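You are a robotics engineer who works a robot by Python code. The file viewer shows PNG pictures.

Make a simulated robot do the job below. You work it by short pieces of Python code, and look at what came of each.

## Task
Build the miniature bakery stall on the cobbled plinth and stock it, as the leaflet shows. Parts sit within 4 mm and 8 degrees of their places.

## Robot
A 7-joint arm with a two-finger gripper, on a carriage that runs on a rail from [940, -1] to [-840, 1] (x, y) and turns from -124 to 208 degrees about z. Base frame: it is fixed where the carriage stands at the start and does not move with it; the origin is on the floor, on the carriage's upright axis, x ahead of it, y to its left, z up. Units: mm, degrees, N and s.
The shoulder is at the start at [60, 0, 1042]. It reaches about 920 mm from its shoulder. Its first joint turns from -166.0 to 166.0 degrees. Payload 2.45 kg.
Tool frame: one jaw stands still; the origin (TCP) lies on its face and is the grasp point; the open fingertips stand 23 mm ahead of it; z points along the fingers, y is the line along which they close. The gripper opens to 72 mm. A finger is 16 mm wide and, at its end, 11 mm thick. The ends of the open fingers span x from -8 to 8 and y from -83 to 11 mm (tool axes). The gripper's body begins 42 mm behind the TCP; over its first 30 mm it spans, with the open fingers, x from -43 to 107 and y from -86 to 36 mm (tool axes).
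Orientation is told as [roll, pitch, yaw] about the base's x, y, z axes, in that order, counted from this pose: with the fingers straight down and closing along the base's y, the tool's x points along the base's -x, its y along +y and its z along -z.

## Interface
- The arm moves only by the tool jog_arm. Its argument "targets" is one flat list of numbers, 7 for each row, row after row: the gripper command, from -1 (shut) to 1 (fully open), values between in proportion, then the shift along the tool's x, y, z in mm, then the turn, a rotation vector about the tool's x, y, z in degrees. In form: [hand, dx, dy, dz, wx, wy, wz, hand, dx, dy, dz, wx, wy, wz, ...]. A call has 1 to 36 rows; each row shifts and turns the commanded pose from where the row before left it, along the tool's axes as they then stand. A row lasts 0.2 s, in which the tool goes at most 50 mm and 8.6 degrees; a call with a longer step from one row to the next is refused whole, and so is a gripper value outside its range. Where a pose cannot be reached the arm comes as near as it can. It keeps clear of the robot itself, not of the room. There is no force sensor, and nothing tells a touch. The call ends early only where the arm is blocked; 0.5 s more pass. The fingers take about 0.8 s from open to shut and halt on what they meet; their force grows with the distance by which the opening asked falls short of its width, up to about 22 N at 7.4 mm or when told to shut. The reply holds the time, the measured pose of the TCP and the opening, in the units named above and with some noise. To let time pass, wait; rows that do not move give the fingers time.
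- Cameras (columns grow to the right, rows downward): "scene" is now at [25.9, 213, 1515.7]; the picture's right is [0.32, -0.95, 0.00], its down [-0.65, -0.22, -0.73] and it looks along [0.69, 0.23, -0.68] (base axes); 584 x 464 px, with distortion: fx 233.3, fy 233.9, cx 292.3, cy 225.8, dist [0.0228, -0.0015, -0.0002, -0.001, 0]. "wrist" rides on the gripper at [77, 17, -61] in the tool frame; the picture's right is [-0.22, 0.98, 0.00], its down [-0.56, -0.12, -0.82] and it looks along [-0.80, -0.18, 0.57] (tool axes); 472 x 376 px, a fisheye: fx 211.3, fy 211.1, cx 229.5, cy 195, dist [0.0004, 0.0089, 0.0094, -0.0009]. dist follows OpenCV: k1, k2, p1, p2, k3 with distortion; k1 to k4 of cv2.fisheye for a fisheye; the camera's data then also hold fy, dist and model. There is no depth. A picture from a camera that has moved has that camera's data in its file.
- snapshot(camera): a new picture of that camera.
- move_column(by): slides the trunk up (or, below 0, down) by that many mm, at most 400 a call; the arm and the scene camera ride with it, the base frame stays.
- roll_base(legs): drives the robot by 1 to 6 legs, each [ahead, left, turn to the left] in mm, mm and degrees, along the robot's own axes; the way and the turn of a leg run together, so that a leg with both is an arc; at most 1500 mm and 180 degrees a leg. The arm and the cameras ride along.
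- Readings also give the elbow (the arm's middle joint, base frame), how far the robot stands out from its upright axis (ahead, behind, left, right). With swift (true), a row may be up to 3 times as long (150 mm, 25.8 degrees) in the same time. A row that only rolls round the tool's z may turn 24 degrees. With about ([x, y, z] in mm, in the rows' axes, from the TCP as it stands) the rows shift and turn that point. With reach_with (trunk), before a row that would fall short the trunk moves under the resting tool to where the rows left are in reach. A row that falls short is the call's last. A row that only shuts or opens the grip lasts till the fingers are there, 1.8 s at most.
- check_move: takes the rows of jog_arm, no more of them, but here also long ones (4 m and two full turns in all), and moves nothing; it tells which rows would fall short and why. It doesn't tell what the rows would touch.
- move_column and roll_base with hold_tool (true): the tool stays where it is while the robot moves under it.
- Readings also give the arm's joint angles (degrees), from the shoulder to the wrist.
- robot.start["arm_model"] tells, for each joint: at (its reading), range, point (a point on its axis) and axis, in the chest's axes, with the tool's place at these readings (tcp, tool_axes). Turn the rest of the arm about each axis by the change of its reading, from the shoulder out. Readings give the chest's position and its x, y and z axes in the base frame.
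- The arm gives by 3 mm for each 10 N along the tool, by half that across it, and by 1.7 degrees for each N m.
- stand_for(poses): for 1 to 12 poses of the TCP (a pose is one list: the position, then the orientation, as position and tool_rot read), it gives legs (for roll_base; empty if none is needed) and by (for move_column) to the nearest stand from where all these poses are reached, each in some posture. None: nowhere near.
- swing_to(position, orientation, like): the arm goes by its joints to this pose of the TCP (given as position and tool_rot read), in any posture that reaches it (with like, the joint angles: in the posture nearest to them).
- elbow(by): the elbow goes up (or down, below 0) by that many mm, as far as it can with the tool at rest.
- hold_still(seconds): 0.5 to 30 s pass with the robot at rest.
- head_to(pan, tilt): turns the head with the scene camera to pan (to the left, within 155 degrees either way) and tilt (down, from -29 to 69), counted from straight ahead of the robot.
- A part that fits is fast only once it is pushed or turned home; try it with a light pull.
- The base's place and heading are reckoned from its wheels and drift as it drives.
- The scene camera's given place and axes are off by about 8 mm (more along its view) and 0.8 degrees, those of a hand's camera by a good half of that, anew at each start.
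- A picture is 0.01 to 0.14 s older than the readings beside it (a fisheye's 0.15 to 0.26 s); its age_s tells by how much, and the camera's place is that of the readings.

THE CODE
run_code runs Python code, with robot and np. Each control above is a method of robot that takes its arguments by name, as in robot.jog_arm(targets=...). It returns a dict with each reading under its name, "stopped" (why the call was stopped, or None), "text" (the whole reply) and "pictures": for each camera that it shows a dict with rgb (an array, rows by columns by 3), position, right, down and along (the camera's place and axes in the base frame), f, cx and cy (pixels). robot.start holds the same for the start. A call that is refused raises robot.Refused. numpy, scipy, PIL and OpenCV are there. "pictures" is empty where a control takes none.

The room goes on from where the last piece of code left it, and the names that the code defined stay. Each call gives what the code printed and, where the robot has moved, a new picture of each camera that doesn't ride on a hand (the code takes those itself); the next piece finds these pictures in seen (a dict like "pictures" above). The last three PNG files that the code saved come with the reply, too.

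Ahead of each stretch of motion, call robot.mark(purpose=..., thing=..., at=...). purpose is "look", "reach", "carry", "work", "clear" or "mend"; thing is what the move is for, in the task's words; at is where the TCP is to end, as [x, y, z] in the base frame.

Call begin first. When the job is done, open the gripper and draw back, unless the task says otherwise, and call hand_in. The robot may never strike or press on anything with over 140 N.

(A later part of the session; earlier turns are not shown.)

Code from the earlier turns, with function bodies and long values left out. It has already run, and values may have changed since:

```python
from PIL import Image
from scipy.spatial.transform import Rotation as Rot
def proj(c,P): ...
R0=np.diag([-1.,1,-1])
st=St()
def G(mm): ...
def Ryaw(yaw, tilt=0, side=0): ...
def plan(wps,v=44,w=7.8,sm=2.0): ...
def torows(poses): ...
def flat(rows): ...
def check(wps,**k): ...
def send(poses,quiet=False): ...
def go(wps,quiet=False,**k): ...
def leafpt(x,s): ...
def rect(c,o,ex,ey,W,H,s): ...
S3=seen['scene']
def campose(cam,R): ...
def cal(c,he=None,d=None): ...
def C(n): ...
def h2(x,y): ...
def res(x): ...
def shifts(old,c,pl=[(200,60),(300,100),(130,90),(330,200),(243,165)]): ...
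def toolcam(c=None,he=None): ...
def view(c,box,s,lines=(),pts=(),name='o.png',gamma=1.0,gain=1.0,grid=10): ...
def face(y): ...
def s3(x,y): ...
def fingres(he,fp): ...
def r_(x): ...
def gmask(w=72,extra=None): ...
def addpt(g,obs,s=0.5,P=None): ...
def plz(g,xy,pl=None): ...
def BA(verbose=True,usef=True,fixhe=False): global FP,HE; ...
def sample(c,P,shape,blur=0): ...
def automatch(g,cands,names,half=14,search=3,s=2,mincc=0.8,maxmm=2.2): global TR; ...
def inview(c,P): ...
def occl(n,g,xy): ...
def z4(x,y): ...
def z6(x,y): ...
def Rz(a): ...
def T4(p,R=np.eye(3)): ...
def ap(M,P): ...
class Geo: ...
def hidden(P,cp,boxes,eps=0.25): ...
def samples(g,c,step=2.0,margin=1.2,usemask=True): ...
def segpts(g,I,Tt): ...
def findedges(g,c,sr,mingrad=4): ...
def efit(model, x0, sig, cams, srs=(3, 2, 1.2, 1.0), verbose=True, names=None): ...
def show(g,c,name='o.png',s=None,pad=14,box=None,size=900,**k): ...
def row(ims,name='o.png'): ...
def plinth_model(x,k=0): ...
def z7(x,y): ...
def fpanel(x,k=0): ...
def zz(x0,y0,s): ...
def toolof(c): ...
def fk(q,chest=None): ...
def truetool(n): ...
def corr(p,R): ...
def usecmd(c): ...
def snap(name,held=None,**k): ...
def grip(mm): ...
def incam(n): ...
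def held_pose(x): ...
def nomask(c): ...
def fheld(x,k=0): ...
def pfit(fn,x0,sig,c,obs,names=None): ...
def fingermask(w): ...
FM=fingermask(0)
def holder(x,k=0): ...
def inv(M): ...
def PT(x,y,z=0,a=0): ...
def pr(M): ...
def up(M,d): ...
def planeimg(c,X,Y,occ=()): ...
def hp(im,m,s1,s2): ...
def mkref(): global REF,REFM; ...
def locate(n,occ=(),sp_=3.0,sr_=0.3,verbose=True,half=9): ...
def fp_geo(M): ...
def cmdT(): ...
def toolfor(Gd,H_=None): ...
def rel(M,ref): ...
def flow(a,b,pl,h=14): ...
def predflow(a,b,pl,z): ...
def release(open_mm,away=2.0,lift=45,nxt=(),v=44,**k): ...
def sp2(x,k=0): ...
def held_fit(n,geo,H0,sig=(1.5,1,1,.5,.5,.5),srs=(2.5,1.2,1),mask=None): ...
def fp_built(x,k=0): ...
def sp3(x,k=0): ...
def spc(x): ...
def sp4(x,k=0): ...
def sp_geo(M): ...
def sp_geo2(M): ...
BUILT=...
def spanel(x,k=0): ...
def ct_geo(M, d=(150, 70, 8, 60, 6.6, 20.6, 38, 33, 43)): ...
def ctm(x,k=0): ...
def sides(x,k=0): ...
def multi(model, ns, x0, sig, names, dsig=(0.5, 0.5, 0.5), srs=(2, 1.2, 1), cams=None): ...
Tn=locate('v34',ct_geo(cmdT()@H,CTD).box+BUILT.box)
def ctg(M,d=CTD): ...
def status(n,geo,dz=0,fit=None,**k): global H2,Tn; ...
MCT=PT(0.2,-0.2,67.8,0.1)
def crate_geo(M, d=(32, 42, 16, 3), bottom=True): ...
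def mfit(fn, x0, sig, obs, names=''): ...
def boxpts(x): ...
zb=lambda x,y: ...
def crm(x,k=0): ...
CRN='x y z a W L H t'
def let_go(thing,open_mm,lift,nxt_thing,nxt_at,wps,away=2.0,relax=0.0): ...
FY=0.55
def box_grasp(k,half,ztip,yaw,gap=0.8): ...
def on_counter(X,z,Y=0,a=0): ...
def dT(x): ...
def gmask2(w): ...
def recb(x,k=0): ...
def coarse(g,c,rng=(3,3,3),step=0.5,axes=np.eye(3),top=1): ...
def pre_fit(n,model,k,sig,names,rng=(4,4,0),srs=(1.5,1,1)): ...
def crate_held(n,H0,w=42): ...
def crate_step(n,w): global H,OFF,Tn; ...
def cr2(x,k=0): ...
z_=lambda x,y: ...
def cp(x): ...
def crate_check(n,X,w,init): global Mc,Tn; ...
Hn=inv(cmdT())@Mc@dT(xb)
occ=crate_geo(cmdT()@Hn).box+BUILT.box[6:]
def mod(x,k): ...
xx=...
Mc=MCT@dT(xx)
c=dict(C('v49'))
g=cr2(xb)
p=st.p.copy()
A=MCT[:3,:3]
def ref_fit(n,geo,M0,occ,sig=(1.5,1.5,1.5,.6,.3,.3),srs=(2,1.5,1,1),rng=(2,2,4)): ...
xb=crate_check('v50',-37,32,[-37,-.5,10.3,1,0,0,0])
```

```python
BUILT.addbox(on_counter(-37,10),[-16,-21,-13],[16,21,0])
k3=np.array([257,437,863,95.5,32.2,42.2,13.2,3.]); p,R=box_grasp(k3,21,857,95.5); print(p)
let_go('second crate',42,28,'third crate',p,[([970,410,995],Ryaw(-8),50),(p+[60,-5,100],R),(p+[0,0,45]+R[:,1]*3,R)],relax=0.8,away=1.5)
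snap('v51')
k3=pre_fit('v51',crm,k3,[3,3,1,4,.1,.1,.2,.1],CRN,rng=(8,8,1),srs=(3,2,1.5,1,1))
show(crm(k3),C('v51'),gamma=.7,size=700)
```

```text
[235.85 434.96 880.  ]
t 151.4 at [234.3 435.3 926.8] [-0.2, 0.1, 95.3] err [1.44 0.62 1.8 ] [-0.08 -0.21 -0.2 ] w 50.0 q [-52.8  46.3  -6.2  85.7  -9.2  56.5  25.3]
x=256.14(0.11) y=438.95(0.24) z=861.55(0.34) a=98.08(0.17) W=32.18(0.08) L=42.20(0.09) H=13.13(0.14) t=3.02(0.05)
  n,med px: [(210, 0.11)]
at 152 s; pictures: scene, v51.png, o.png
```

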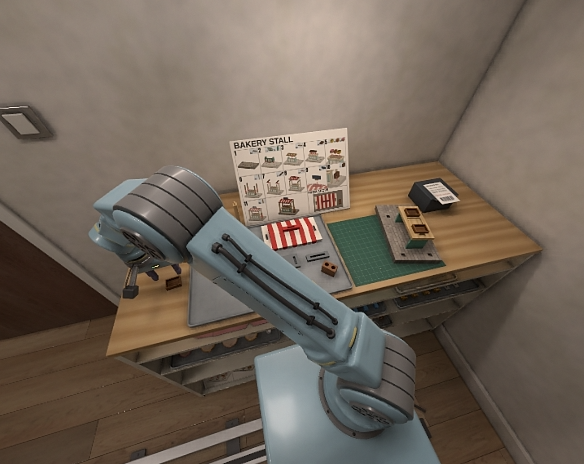

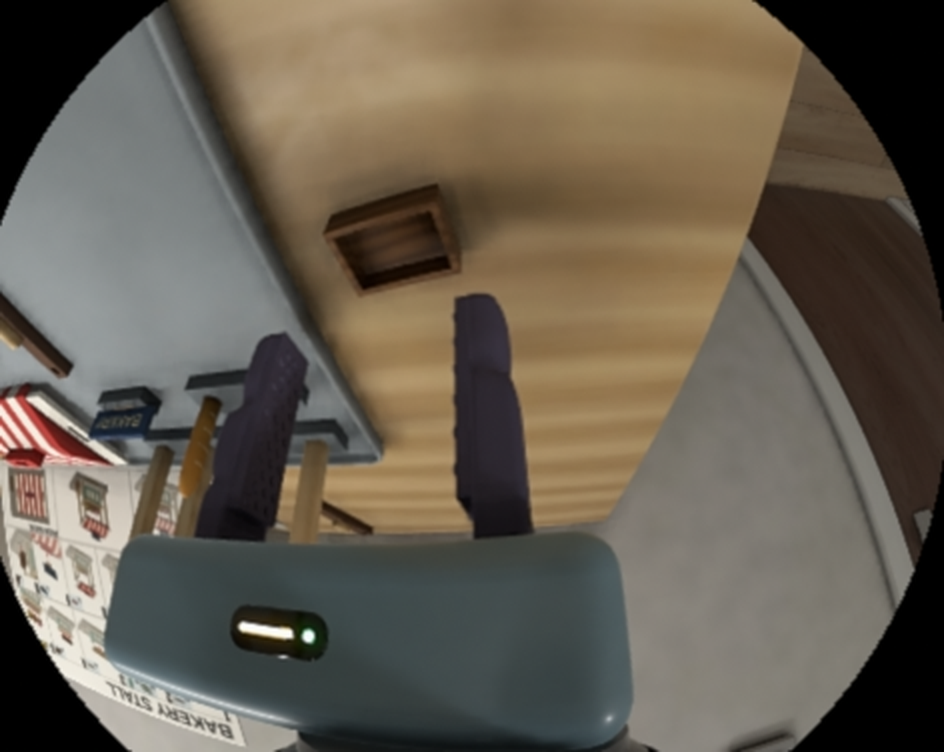

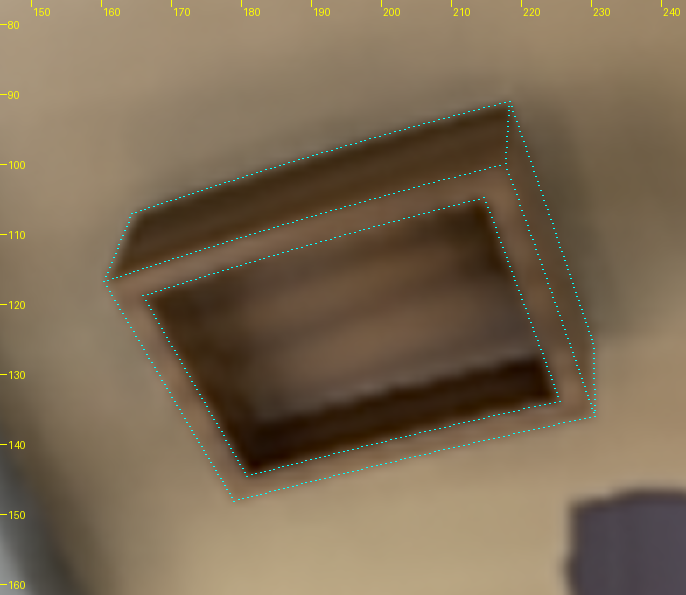

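```python
p,R=box_grasp(k3,21,855.2,k3[3])
go([(p+[0,0,14]+R[:,1]*0.6,R),(p,R,None,12)],sm=1.5)
grip(0)
H=T4([0.3,FY-21,16.3],R0); OFF=T4([0,0,0.3])
GOAL=on_counter(0,10)
robot.mark(purpose='carry',thing='third crate',at=toolfor(GOAL)[:3,3].tolist())
go([(p+[0,0,35],None,None,25),([290,430,985],None),pr(toolfor(on_counter(0,48,55))),(*pr(toolfor(up(GOAL,26))),None,25),(*pr(toolfor(up(GOAL,6))),None,10)],sm=1.5)
snap('v52')
def crate_check(n,w,init,box=(125,40,270,210)):
    global Tn,Mc
    occ=crate_geo(cmdT()@H).box+BUILT.box[6:]
    Tn,g=ref_fit(n,ctg,MCT,occ); print('tool-cmd',Tn[:3,3]-st.p)
    Mc=cmdT()@inv(Tn)@MCT; c=dict(C(n)); c['mask']=FM&gmask2(w)
    def cr3(x,k=0):
        g=cr2(x); g.box+=[(cmdT()@inv(Tn)@M,lo,hi) for M,lo,hi in BUILT.box[6:]]; return g
    x0=np.array(init,float); x0[:3]+=Mc[:3,:3].T@coarse(cr3(x0),c,(2,1,2),axes=Mc[:3,:3])
    xb=efit(cr3,x0,[2,1,2,2,2,1,.1],[c],srs=(1.5,1,1),names='X Y Z rx ry rz infl')
    print('in hand',rel(inv(cmdT())@Mc@dT(xb),T4([0,0,0],R0)))
    g=cr3(xb); g.seg+=ctg(Mc).seg
    show(g,c,box=box,s=7,gamma=.6); return xb
xb=crate_check('v52',42,[0,0,16,0,0,0,0])
```

```text
t 152.9 at [235.8 435.8 879. ] [-0.1, 0.0, 97.8] err [ 0.7  -0.16  0.8 ] [ 0.01 -0.1  -0.28] w 50.0 q [-51.8  50.4  -5.   86.8  -7.7  50.2  24.8]
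t 154.0 at [235.8 435.8 879.2] [-0.1, 0.0, 97.8] err [ 0.7  -0.16  1.  ] [ 0.01 -0.1  -0.28] w 40.6 q [-51.8  50.3  -5.   86.9  -7.7  50.2  24.8]
t 159.4 at [1030.3  435.3  971.3] [0.1, -0.2, 76.2] err [ 0.56 -1.47 -0.06] [ 0.22  0.05 -0.15] w 40.6 q [ 32.1  34.9 -16.8 101.8  -0.2  52.8 -54.9]
ref [-0.83  0.82  1.03  0.1  -0.15  0.15] score 257
tool-cmd [ 0.98  0.75 -1.07]
X=1.22(0.89) Y=-0.93(0.37) Z=15.39(0.85) rx=-0.17(0.49) ry=-0.14(0.64) rz=-0.05(0.45) infl=0.01(0.09)
  n,med px: [(142, 0.16)]
in hand [  0.05 -20.58 -15.58  -0.07  -0.29   0.1 ]
at 160 s; pictures: scene, v52.png, o.png
```

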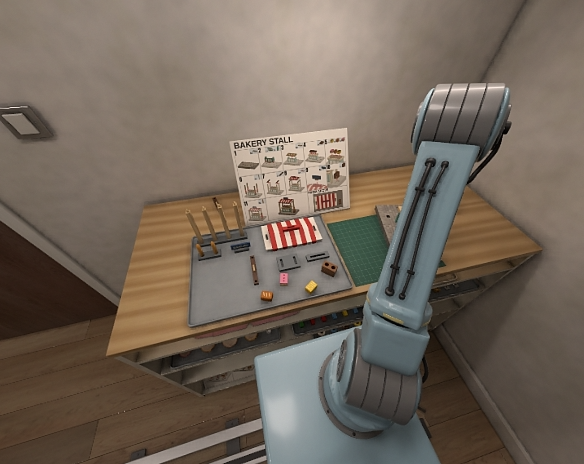

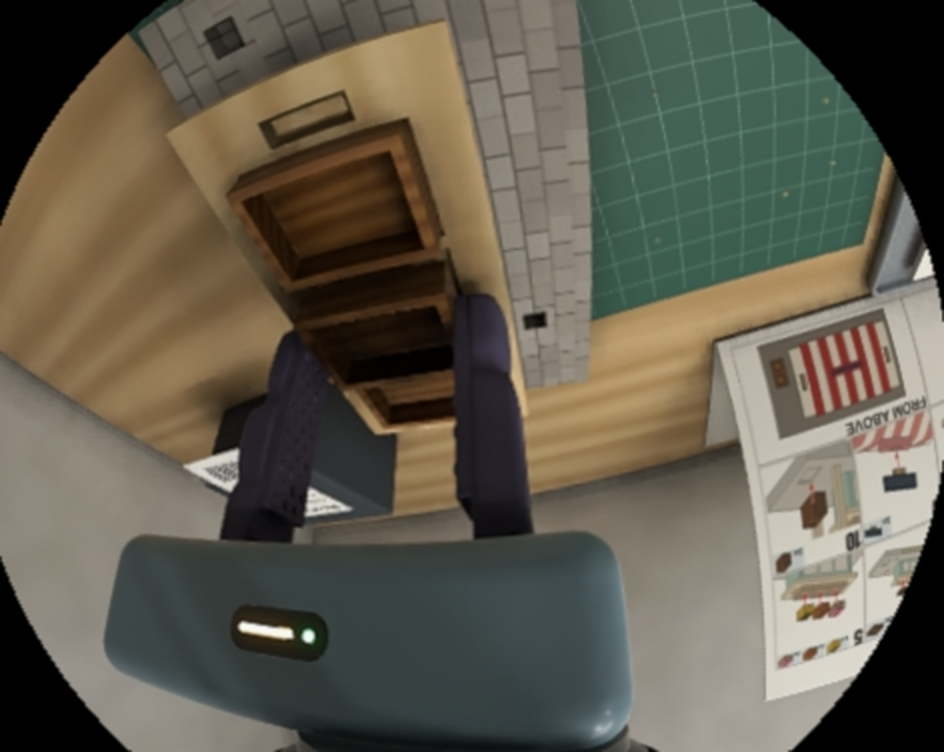

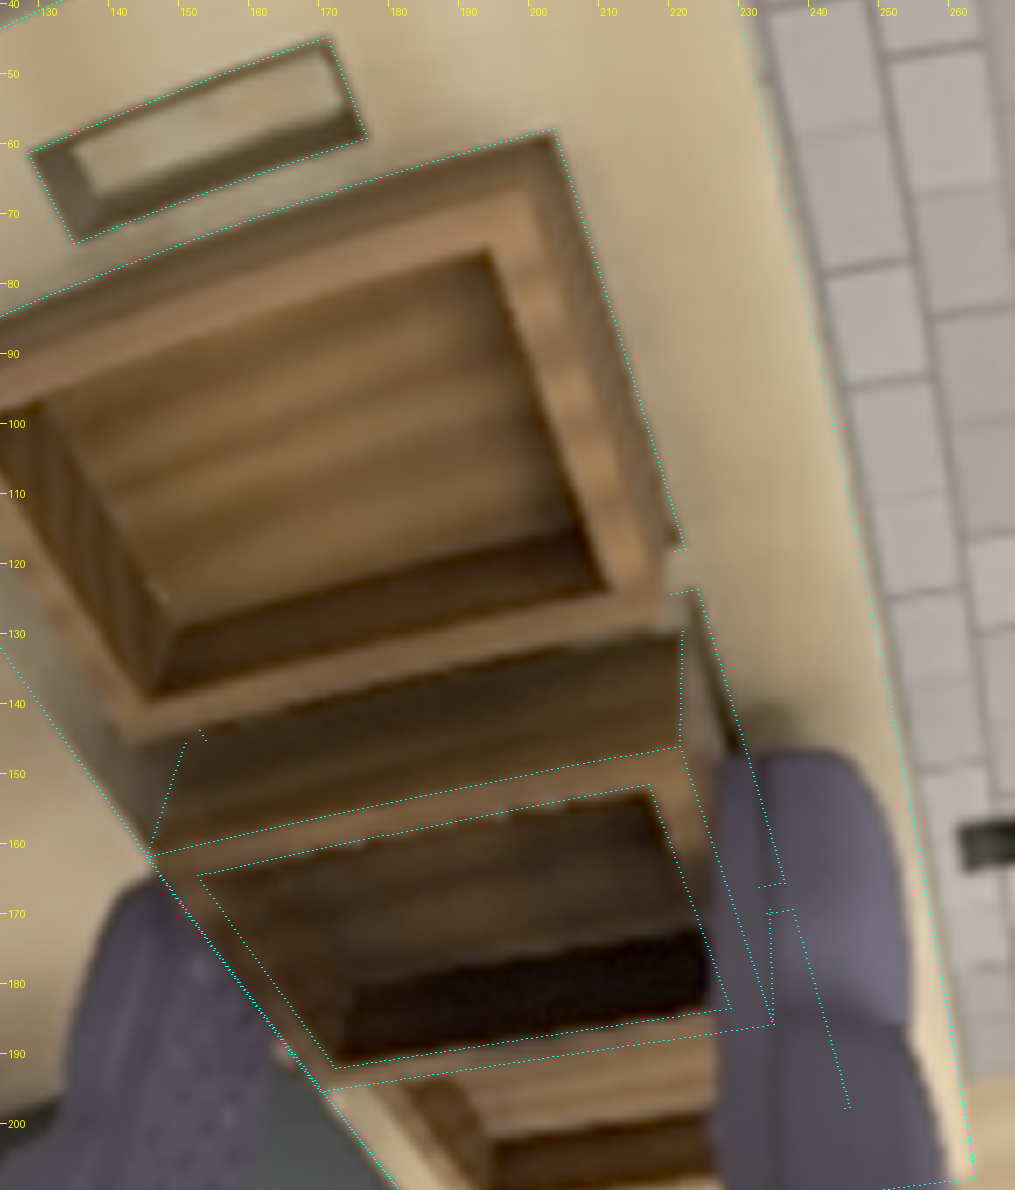

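```python
def corner_in(Hn,Mc,X0,Y0,half,depth,zseat,sx=1,sy=-1,tilt=(2.5,2.0),back=(1.0,0.8),over=(0.9,0.8),press=0.8,zin=-1.2,v=1.6):
    # Hn: part (top centre) in the tool; Mc: frame of the rim surface as the commands see it; low corner at (sx,sy)
    Cn=T4([sx*half[0],sy*half[1],-depth]); Rt=Rot.from_rotvec([-sy*tilt[1],sx*tilt[0],0],degrees=True).as_matrix()
    def tool(dx,dy,z,R): return pr(Mc@T4([X0+sx*(half[0]+dx),Y0+sy*(half[1]+dy),z],R)@inv(Cn)@inv(Hn))
    I=np.eye(3)
    return go([(*tool(-back[0],-back[1],1.5,Rt),None,2.5),(*tool(-back[0],-back[1],zin,Rt),None,v),(*tool(over[0],over[1],zin-0.1,Rt),None,v),(*tool(over[0]*.7,over[1]*.7,zin-0.9,I),None,v),(*tool(0.1,0.1,zseat-press,I),None,v)],sm=0.5,w=2.5)
Hn=inv(cmdT())@Mc@dT(xb); H=Hn
corner_in(Hn,Mc,0.4,-0.1,(16,21),13,-3.3)
snap('v53',save=False)
xb=crate_check('v53',42,[0.4,0,10,0,0,0,0])
```

```text
t 161.9 at [1029.3  434.8  965.7] [0.2, 0.0, 76.3] err [ 0.4  -1.47  0.77] [ 0.15 -0.   -0.11] w 40.6 q [ 32.2  35.4 -16.5 102.    0.1  52.1 -54.8]
ref [-1.04  0.78  0.68  0.3  -0.25  0.27] score 258
tool-cmd [ 0.93  1.06 -0.79]
X=0.74(0.89) Y=-0.04(0.38) Z=9.37(0.86) rx=0.22(0.48) ry=-0.24(0.64) rz=0.07(0.44) infl=0.05(0.09)
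  n,med px: [(144, 0.14)]
in hand [  0.05 -20.49 -15.46   0.35  -0.64   0.29]
at 162 s; pictures: scene, o.png
```

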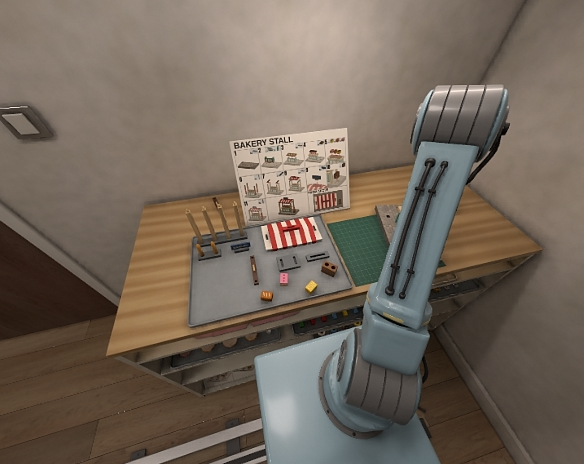

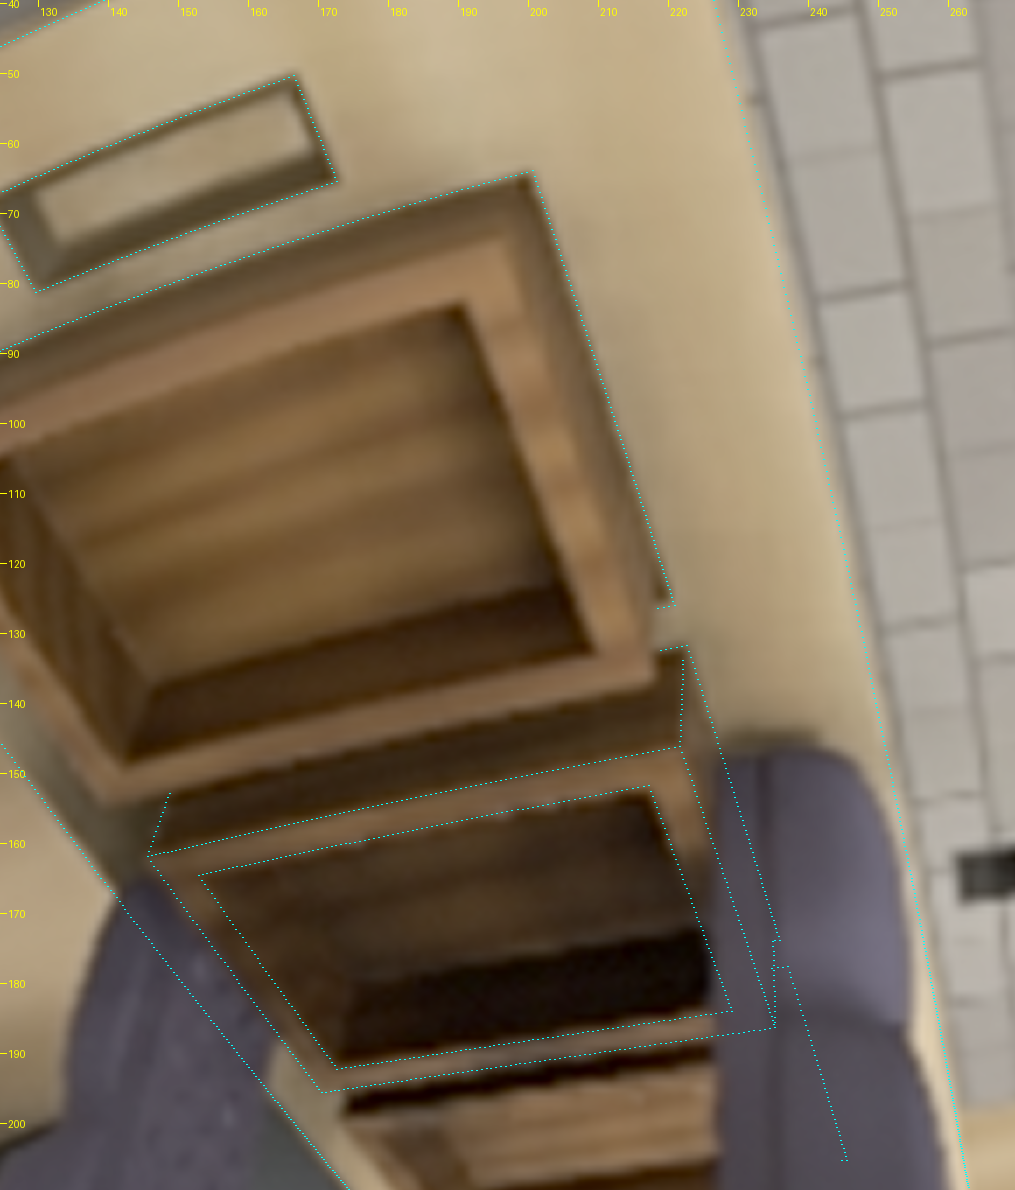

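```python
BUILT.addbox(on_counter(0,10),[-16,-21,-13],[16,21,0])
row([view(C('v37'),(180,155,230,212),10,name=None),view(C('v7'),(82,48,137,98),10,name=None),view(C('v27'),(185,0,245,50),10,name=None)],'a.png')
row([view(C('v32'),(135,213,220,275),9,name=None),view(C('W0'),(298,10,350,103),8,name=None)],'b.png')
Image.fromarray(np.hstack([rect(C('W0'),[490,400,z],[1,0,0],[0,-1,0],280,110,3) for z in (873,)]+[rect(S3,[490,400,873],[1,0,0],[0,-1,0],280,110,3)])).save('c.png')
```

```text
at 162 s; pictures: a.png, b.png, c.png
```

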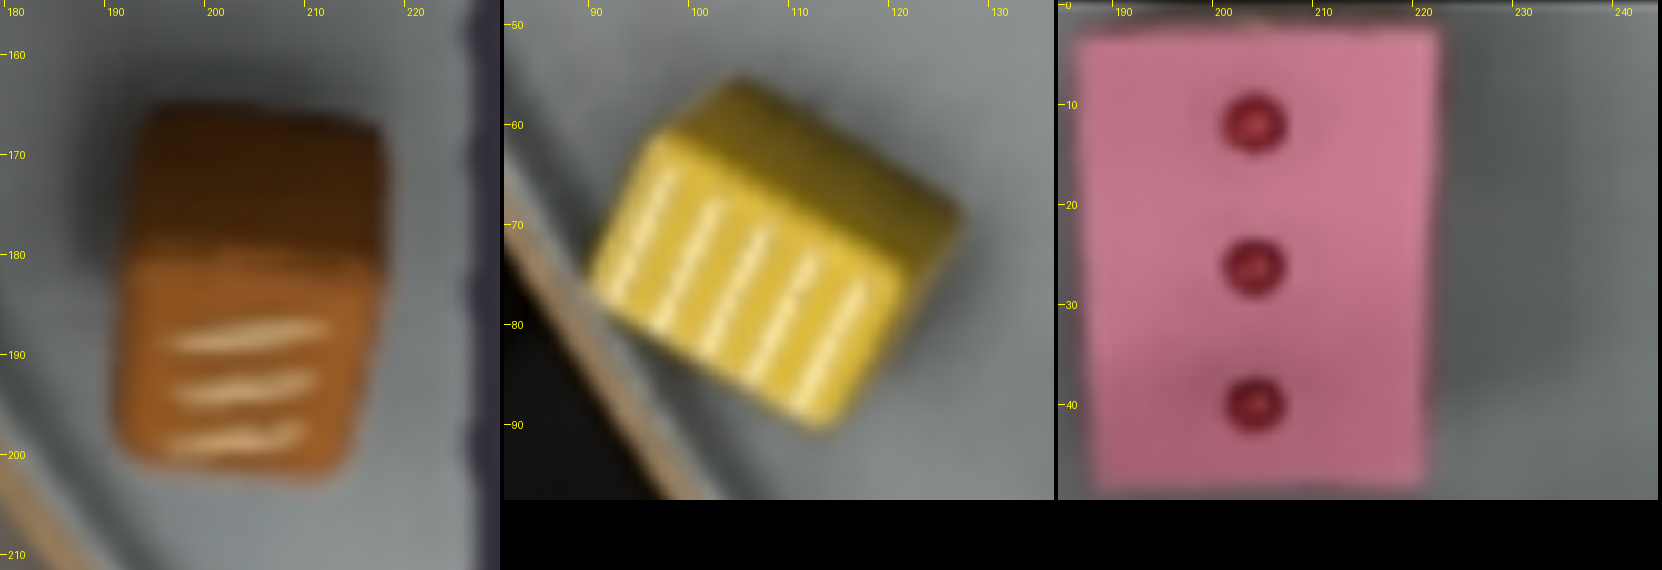

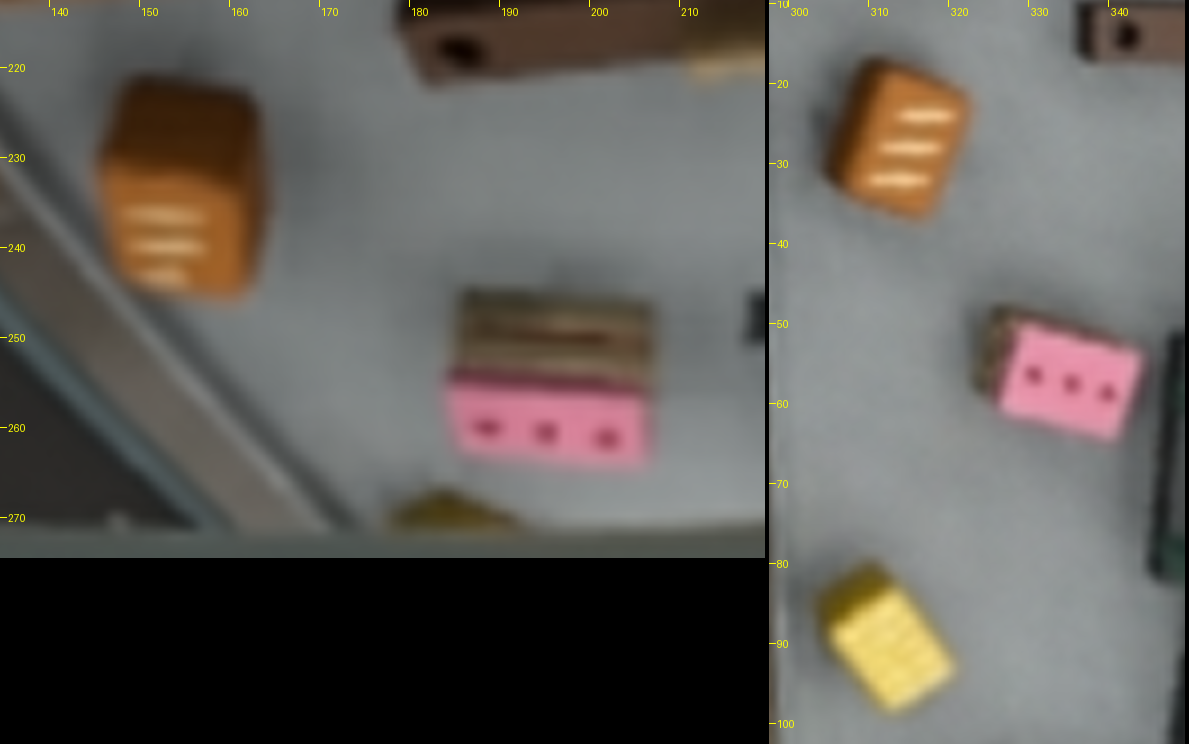

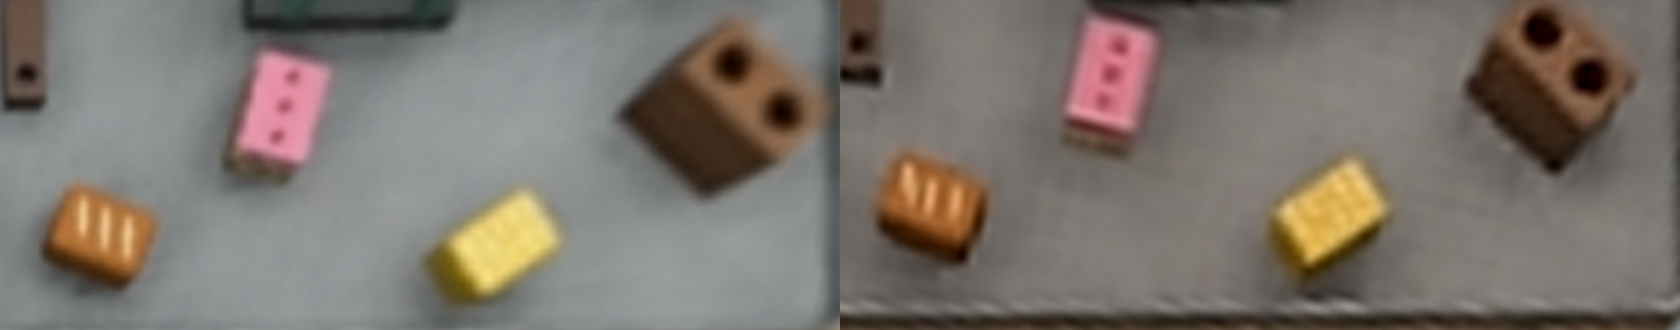

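```python
ZT=853.0
def blk(M,d,r=0):  # origin: middle of the bottom; y along the long side; r trims rounded corners
    W,L,Hh=d; g=Geo().addbox(M,[-W/2,-L/2,0],[W/2,L/2,Hh])
    if r:
        s=[]
        for A,B,n in g.seg:
            u=(B-A)/np.linalg.norm(B-A); s.append((A+u*r,B-u*r,n))
        g.seg=s
    return g
def blm(x,k=0): return blk(T4(x[:3],Rz(x[3])),x[4:7],2)
BN='x y z a W L H'
def init_multi(model,ns,k,rng=(4,4,0)):
    k=np.array(k,float); k[:3]+=coarse(model(k),C(ns[0]),rng); return k
ky=multi(blm,['v7','W0'],init_multi(blm,['v7'],[657,319,ZT,-53,22,33,20]),[3,3,.3,4,2,2,3],BN,dsig=(1,1,1),srs=(2.5,2,1.5,1,1))
kp=multi(blm,['v27','v32','v20','W0'],init_multi(blm,['v27'],[585,365,ZT,-14,23,34,20]),[3,3,.3,4,2,2,3],BN,dsig=(1.5,1,1),srs=(2.5,2,1.5,1,1))
kl=multi(blm,['v37','v32','W0'],init_multi(blm,['v37'],[524,321,ZT,68,23,32,20]),[3,3,.3,4,2,2,3],BN,dsig=(1.5,1,1),srs=(2.5,2,1.5,1,1))
row([show(blm(k),C(n),None,size=450,pad=8) for k,n in ((ky,'v7'),(kp,'v27'),(kp,'v32'),(kl,'v37'))])
```

```text
x=659.03(0.14) y=317.98(0.28) z=853.12(0.29) a=-56.68(0.55) W=22.71(0.26) L=32.51(0.25) H=17.85(0.35) d=0.35(0.54) d=1.13(0.52) d=0.52(0.87)
  n,med px: [(59, 0.1), (23, 0.09)]
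x=586.03(0.08) y=364.84(0.10) z=853.00(0.29) a=-15.43(0.25) W=22.60(0.11) L=32.92(0.17) H=19.56(0.36) d=0.69(0.96) d=-0.03(0.51) d=0.46(0.67) d=-0.87(0.18) d=-0.50(0.22) d=0.72(0.68) d=-1.19(0.42) d=-0.29(0.49) d=-0.11(0.89)
  n,med px: [(63, 0.09), (43, 0.17), (53, 0.09), (30, 0.13)]
x=527.78(0.41) y=323.32(0.20) z=853.08(0.28) a=67.64(0.55) W=22.09(0.25) L=31.44(0.37) H=18.49(0.25) d=0.84(0.77) d=0.41(0.60) d=0.14(0.61) d=-1.62(0.49) d=0.43(0.46) d=-0.06(0.93)
  n,med px: [(54, 0.21), (43, 0.16), (28, 0.09)]
at 162 s; pictures: o.png
```

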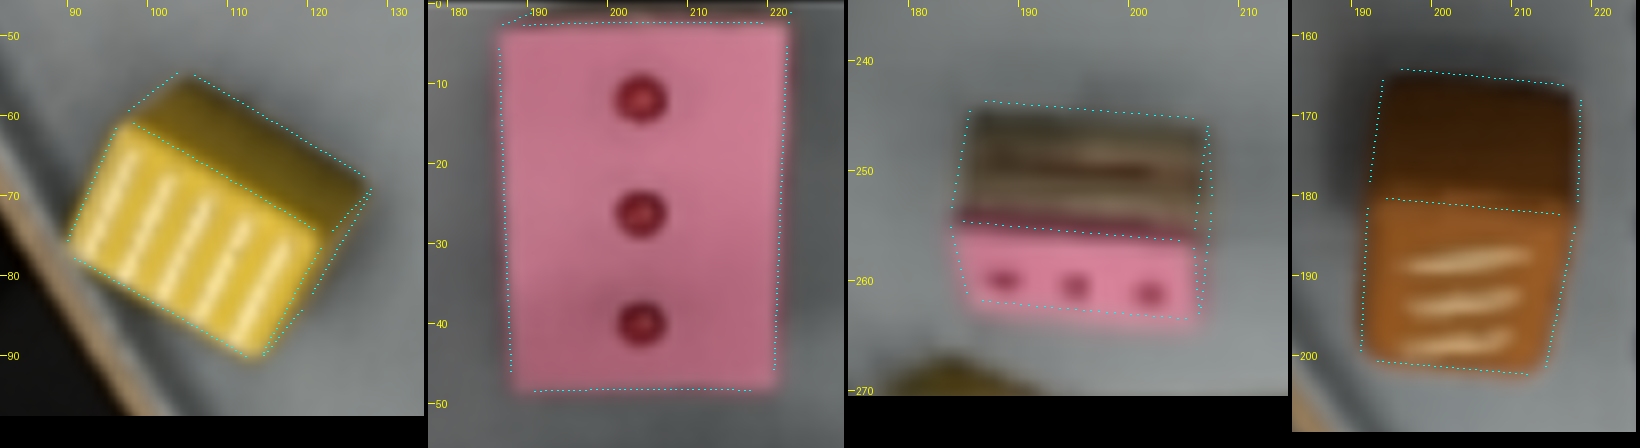

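```python
def blk_grasp(k,yaw,tilt=0,tip=11.6,gap=1.0):
    R=Ryaw(yaw,tilt); c=np.array([k[0],k[1],k[2]+tip+8*abs(np.sin(np.radians(tilt)))])   # middle of the fingertips' lower edge
    return c-R[:,2]*23+R[:,1]*(k[5]/2+gap-FY),R
for yaw,tilt in ((ky[3],0),(ky[3],12),(ky[3],16),(ky[3]+180,-18)):
    p,R=blk_grasp(ky,yaw,tilt)
    print(yaw,tilt,p,check([(st.p+[0,0,28],None),([900,400,995],Ryaw(40)),(p+[30,20,85],R),(p+[0,0,40],R),(p,R)],sm=1.5))
```

```text
-56.68402615741804 0 [672.99 327.16 887.72] (22, 'would fall short: row 20, 21, 22 (row 20: joint 4 at its end (1 is at the shoulder); short by 16.0 mm and 1.0 degrees; the last pose is in reach with the trunk moved by -100.0 mm; with reach_with the robot looks for a place from which the rows are in reach)')
-56.68402615741804 12 [670.36 331.15 888.88] (22, 'every row is in reach')
-56.68402615741804 16 [669.51 332.46 889.03] (22, 'every row is in reach')
123.31597384258197 -18 [641.17 314.75 889.06] (20, 'every row is in reach')
at 162 s; pictures: scene
```

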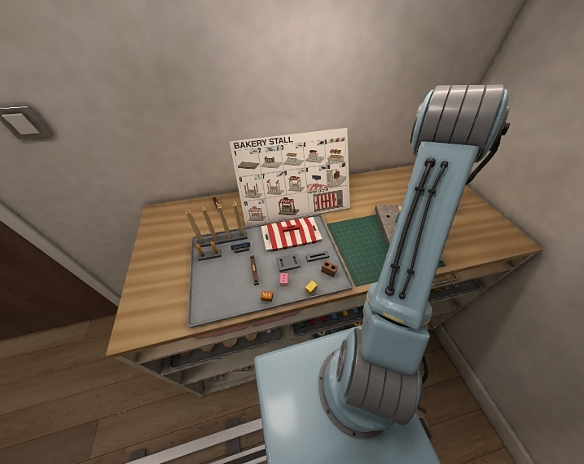

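```python
p,R=blk_grasp(ky,ky[3]+180,-18)
let_go('third crate',50,30,'yellow bun',p,[([950,420,1000],Ryaw(85,-4),44),(p+[35,20,85],R),(p+[0,0,40]+R[:,1]*1.5,R)],relax=0.3,away=1.5)
snap('v54',save=False)
ky2=pre_fit('v54',blm,ky,[3,3,.3,4,.5,.5,1.5],BN,srs=(2,1.5,1,1))
show(blm(ky2),C('v54'),size=700)
```

```text
t 166.5 at [639.7 313.5 931. ] [0.0, 18.0, 123.3] err [-0.22 -0.42  1.94] [ 0.   -0.   -0.02] w 44.0 q [-17.3  21.8  -5.2 142.6 -17.6  38.1 -22.8]
x=658.27(0.10) y=319.37(0.21) z=853.09(0.30) a=-56.88(0.44) W=22.02(0.19) L=32.57(0.24) H=18.58(0.44)
  n,med px: [(80, 0.13)]
at 167 s; pictures: scene, o.png
```

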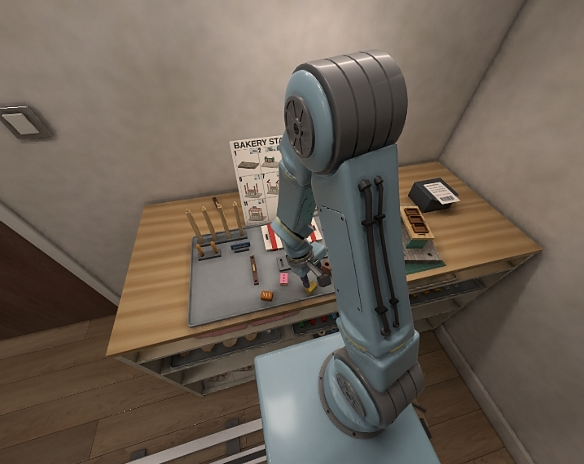

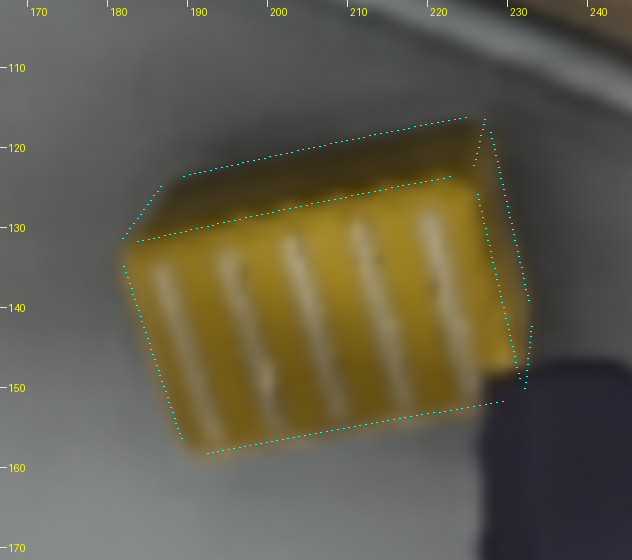

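```python
def pick_blk(k,yaw,tilt,tip):
    global H
    p,R=blk_grasp(k,yaw,tilt,tip)
    go([(p+[0,0,14]+R[:,1]*0.6,R),(p,R,None,12)],sm=1.5); grip(0)
    H=inv(T4(p,R))@T4(k[:3],Rz(yaw)); H[1,3]=FY-k[5]/2; return p
p=pick_blk(ky2,ky2[3]+180,-18,10.3)
MCT=PT(0.3,0.3,68.0,0.1); OFF=T4([0,0,0.0])
GOAL=on_counter(37,0)
robot.mark(purpose='carry',thing='yellow bun',at=toolfor(GOAL)[:3,3].tolist())
go([(p+[0,0,30],None,None,25),(p+[30,25,100],None),pr(toolfor(on_counter(37,50,55))),(*pr(toolfor(up(GOAL,26))),None,25),(*pr(toolfor(up(GOAL,14))),None,10)],sm=1.5)
snap('v55')
def stall_geo(M):
    g=ctg(M)
    for X in (-37,0,37):
        h=crate_geo(M@T4([X,0,9.8]),bottom=False); g.seg+=[s for s in h.seg if abs(s[0][2]-s[1][2])<1]; g.box+=h.box
    return g
def goods_step(n,k,others=()):
    global H,Tn,OFF
    ci=incam(n); ci['mask']=FM&gmask2(k[5]); H0=H.copy()
    H0[:3,3]+=coarse(blk(H0,k[4:7],2),ci,(2,0,2))
    f=lambda x:T4(H0[:3,3]+x[:3],Rot.from_rotvec(x[3:6],degrees=True).as_matrix()@H0[:3,:3])
    x=efit(lambda x,_:blk(f(x),k[4:7],2),np.zeros(6),[1,.3,1,.7,1.5,.7],[ci],srs=(1.5,1,1),names='dx dy dz rx ry rz'); H=f(x)
    occ=blk(cmdT()@H,k[4:7]).box+list(others)
    Tn,g=ref_fit(n,stall_geo,MCT,occ,rng=(2,2,2)); OFF=inv(Tn)@cmdT(); print('H',H[:3,3],'vs goal',rel(Tn@H,GOAL),'tool-cmd',Tn[:3,3]-st.p)
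    g.seg+=blk(cmdT()@H,k[4:7],2).seg; show(g,C(n),size=1000,gamma=0.7)
goods_step('v55',ky2)
```

```text
t 168.1 at [640.5 315.  889.3] [0.0, 18.0, 122.8] err [ 0.13 -1.18  1.57] [ 0.    0.   -0.32] w 44.0 q [-16.9  29.3  -5.4 143.2 -15.3  28.8 -19.5]
t 168.8 at [640.5 315.1 889.2] [0.0, 18.0, 122.8] err [ 0.13 -1.08  1.47] [ 0.    0.   -0.32] w 32.2 q [-16.9  29.3  -5.4 143.2 -15.3  28.7 -19.5]
t 172.7 at [1044.   476.1  989.6] [0.2, 17.6, 76.5] err [-0.2  -2.34  1.4 ] [0.43 0.09 0.09] w 32.2 q [ 27.5  45.6 -21.2  79.  -18.7  87.  -58.4]
dx=0.26(0.26) dy=-0.08(0.13) dz=-0.29(0.32) rx=-0.13(0.56) ry=1.11(0.40) rz=0.03(0.49)
  n,med px: [(66, 0.14)]
ref [-0.91  0.07  0.84  0.94 -0.12 -0.  ] score 534
H [ -3.19 -15.82  33.86] vs goal [ 0.62  0.09 14.55 -0.82  1.23 -0.08] tool-cmd [-0.45  1.15 -1.19]
at 173 s; pictures: scene, v55.png, o.png
```

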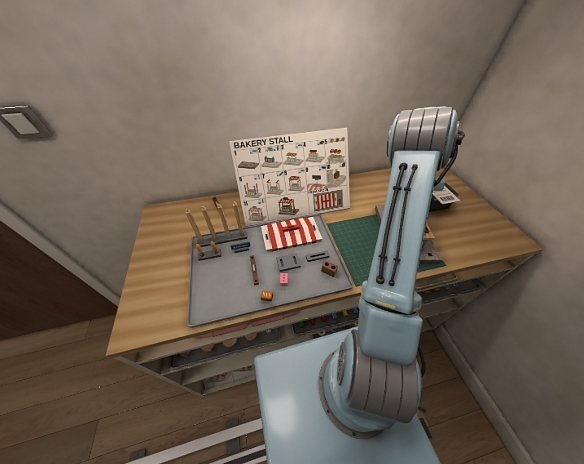

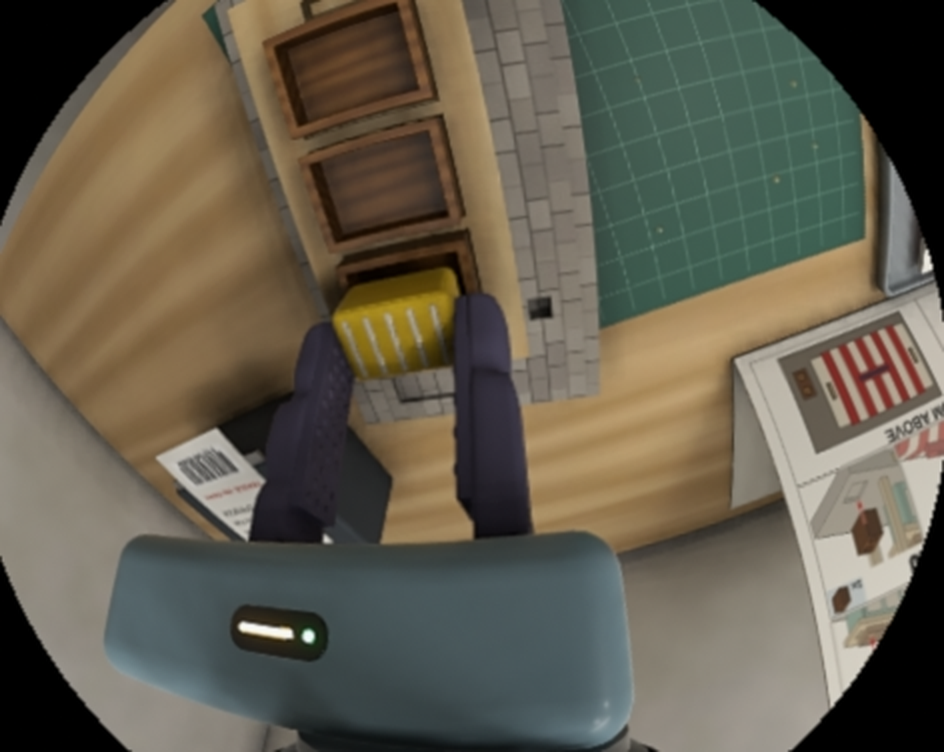

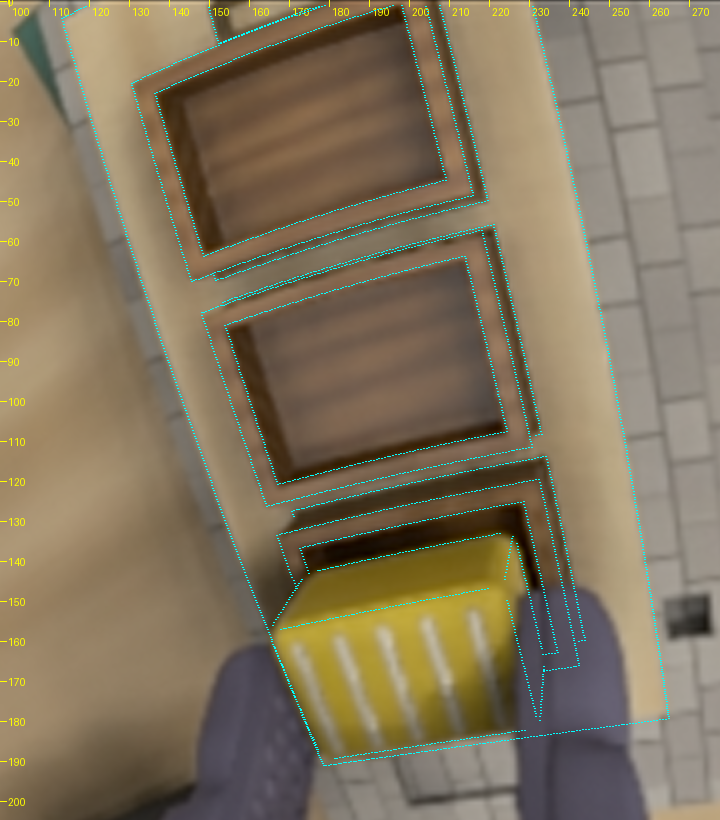

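```python
def shift_to(Gd,dz=0):  # translation only, so that the held part's origin comes to Gd
    return st.p+(Gd[:3,3]+[0,0,dz]-(Tn@H)[:3,3])
q=shift_to(GOAL,0.3)
go([(q+[0,0,11.5],None,None,3),(q,None,None,4)],sm=1)
snap('v56',save=False); goods_step('v56',ky2)
```

```text
t 174.3 at [1044.5  475.2  974.5] [0.2, 17.7, 76.5] err [ 0.37 -2.62  0.55] [0.34 0.11 0.09] w 32.2 q [ 27.7  46.5 -20.9  79.9 -17.7  84.7 -57.5]
dx=0.71(0.35) dy=-0.03(0.16) dz=-0.45(0.47) rx=0.02(0.55) ry=1.52(0.27) rz=-0.10(0.48)
  n,med px: [(68, 0.12)]
ref [-0.59  0.31  0.81  0.98 -0.02  0.01] score 492
H [ -0.48 -15.84  32.9 ] vs goal [-2.63 -0.48  2.14 -0.85  2.65 -0.01] tool-cmd [-0.1   0.65 -1.09]
at 175 s; pictures: scene, o.png
```

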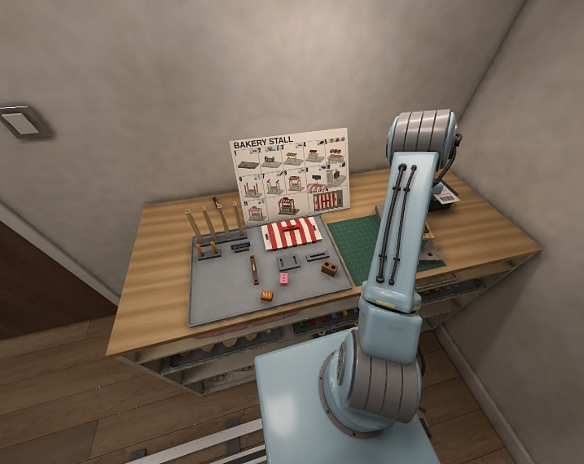

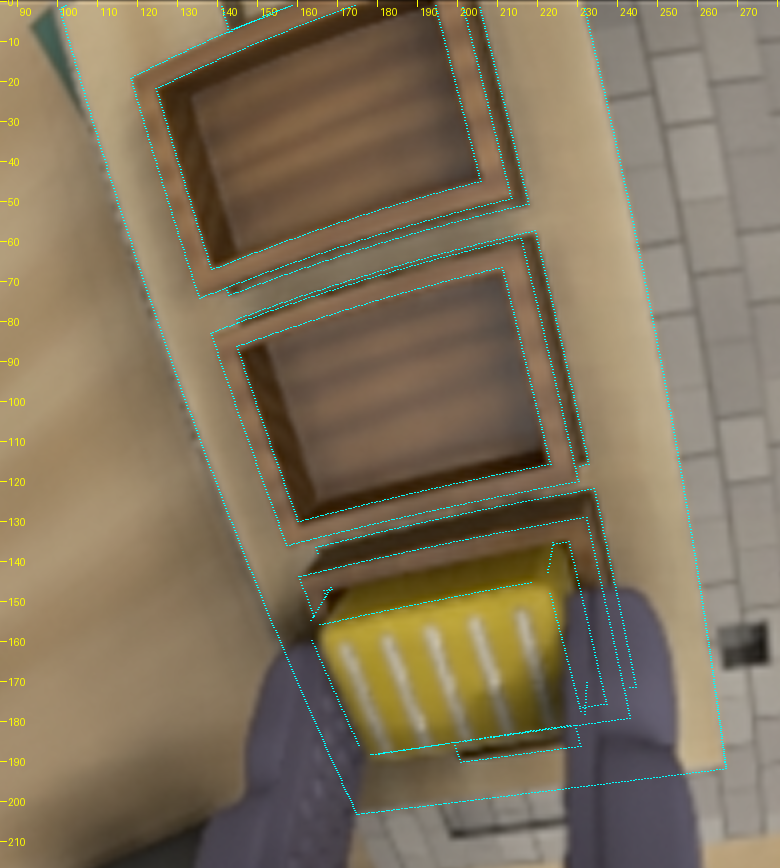

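```python
GOODS=[blk(on_counter(37,0.3),ky2[4:7]).box[0]]
p,R=blk_grasp(kl,kl[3],0)
let_go('yellow bun',43,30,'loaf',p,[([950,450,1000],Ryaw(74,-12),44),(p+[35,20,85],R),(p+[0,0,40]+R[:,1]*1.5,R)],away=1.2)
snap('v57',save=False)
kl2=pre_fit('v57',blm,kl,[3,3,.3,4,.7,.7,1.5],BN,srs=(2,1.5,1,1))
show(blm(kl2),C('v57'),size=700)
```

```text
t 179.2 at [510.4 330.9 927.4] [-0.1, 0.0, 67.3] err [-1.04  0.86 -0.28] [-0.04 -0.09 -0.34] w 44.3 q [-39.8  21.7 -10.  140.5   6.5  21.4  37.4]
x=527.07(0.26) y=325.64(0.24) z=853.09(0.30) a=67.58(0.48) W=21.40(0.22) L=32.20(0.21) H=18.73(0.40)
  n,med px: [(95, 0.12)]
at 180 s; pictures: scene, o.png
```

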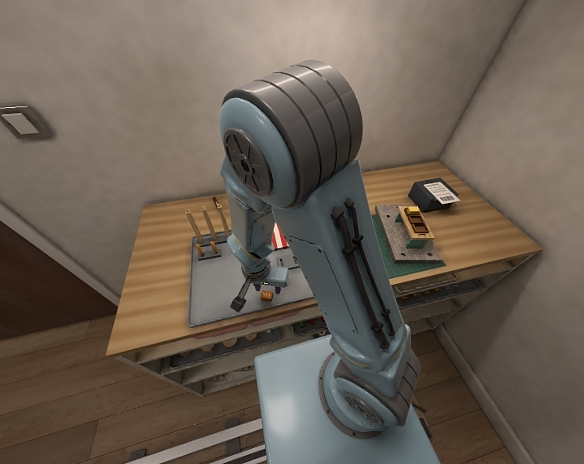

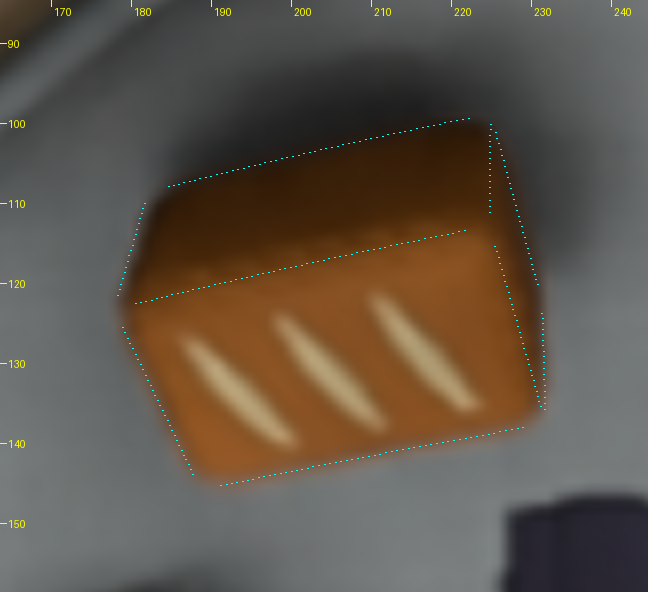

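```python
kl2[:2]=[526.7,324.5]
p=pick_blk(kl2,kl2[3],0,10.8)
OFF=T4([0,0,0.0]); GOAL=on_counter(0,0)
robot.mark(purpose='carry',thing='loaf',at=toolfor(GOAL)[:3,3].tolist())
go([(p+[0,0,30],None,None,25),(p+[30,25,100],None),pr(toolfor(on_counter(0,50,55))),(*pr(toolfor(up(GOAL,30))),None,25),(*pr(toolfor(up(GOAL,15))),None,10)],sm=1.5)
snap('v58',save=False); H_pre=H.copy(); goods_step('v58',kl2,GOODS); print(H_pre[:3,3])
```

```text
t 180.7 at [510.5 329.4 897.6] [0.3, -0.4, 67.4] err [-0.9  -1.41 10.71] [ 0.48  0.12 -0.18] w 44.3 q [-37.   26.6  -6.8 141.5  10.8  13.8  37.2]
t 181.5 at [510.4 329.6 897.6] [0.4, -0.2, 67.5] err [-1.   -1.21 10.71] [ 0.34  0.29 -0.08] w 31.7 q [-36.6  26.5  -6.4 141.4  10.9  14.   36.9]
t 185.6 at [1035.8  433.7  988.2] [0.2, 0.0, 76.1] err [ 1.83 -1.83 -0.16] [ 0.05  0.19 -0.25] w 0.0 q [ 29.2  34.3 -21.7 100.4   1.3  56.8 -58.6]
dx=-0.31(0.77) dy=-0.00(0.30) dz=-0.64(0.62) rx=0.08(0.65) ry=-0.73(0.68) rz=-0.07(0.64)
  n,med px: [(18, 0.13)]
ref [-0.34  0.11  0.77  0.56 -0.09  0.35] score 398
H [ -2.31 -15.55  34.66] vs goal [ 2.66  0.   13.36 -0.64 -0.64 -0.27] tool-cmd [-0.23  0.58 -0.93]
[  0.   -15.55  33.8 ]
at 186 s; pictures: scene, o.png
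```

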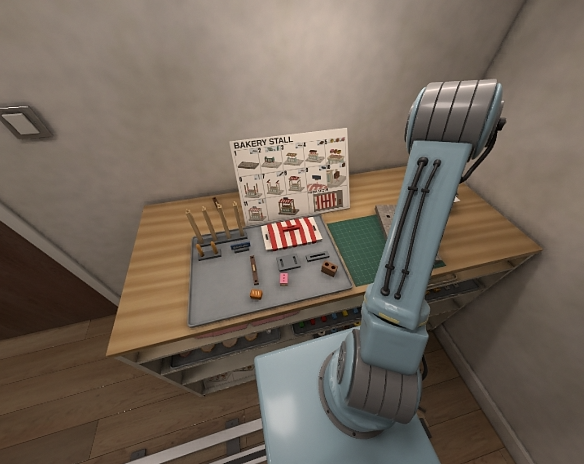

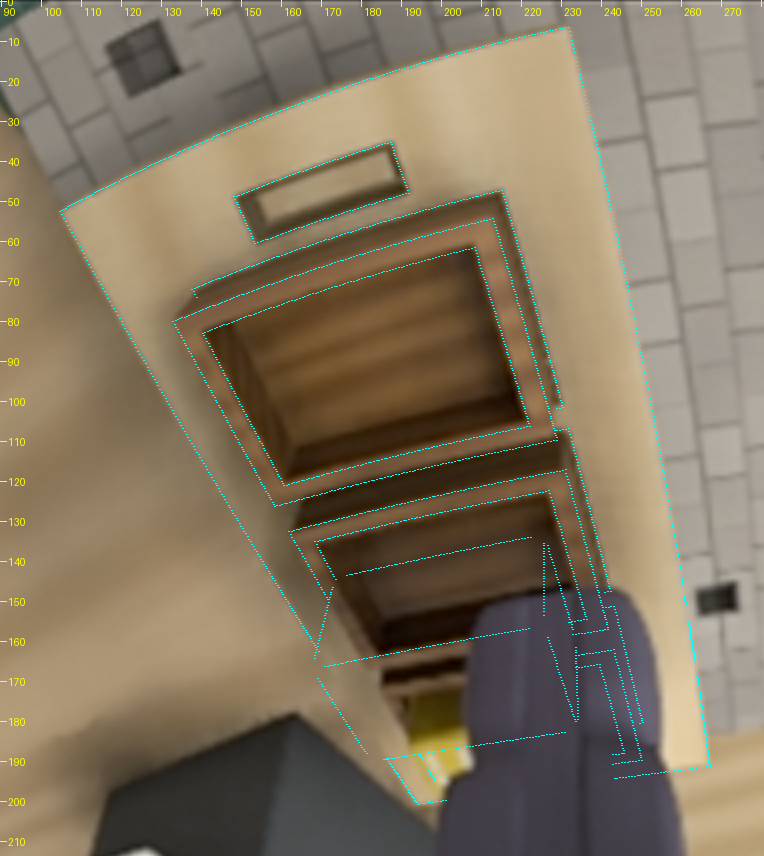

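```python
def ssnap(n=6):
    cs=[robot.snapshot(camera='scene')['pictures']['scene'] for i in range(n)]; c=dict(cs[-1]); c['rgb']=np.mean([x['rgb'].astype(np.float32) for x in cs],0); return c
Sn=ssnap()
row([view(Sn,(235,270,300,310),12,name=None),view(dict(S3,rgb=S3['rgb'].astype(np.float32)),(235,270,300,310),12,name=None)],'a.png')
Image.fromarray(np.hstack([rect(c,[450,400,872],[1,0,0],[0,-1,0],170,110,5) for c in (Sn,S3)])).save('b.png')
```

```text
at 186 s; pictures: a.png, b.png
```

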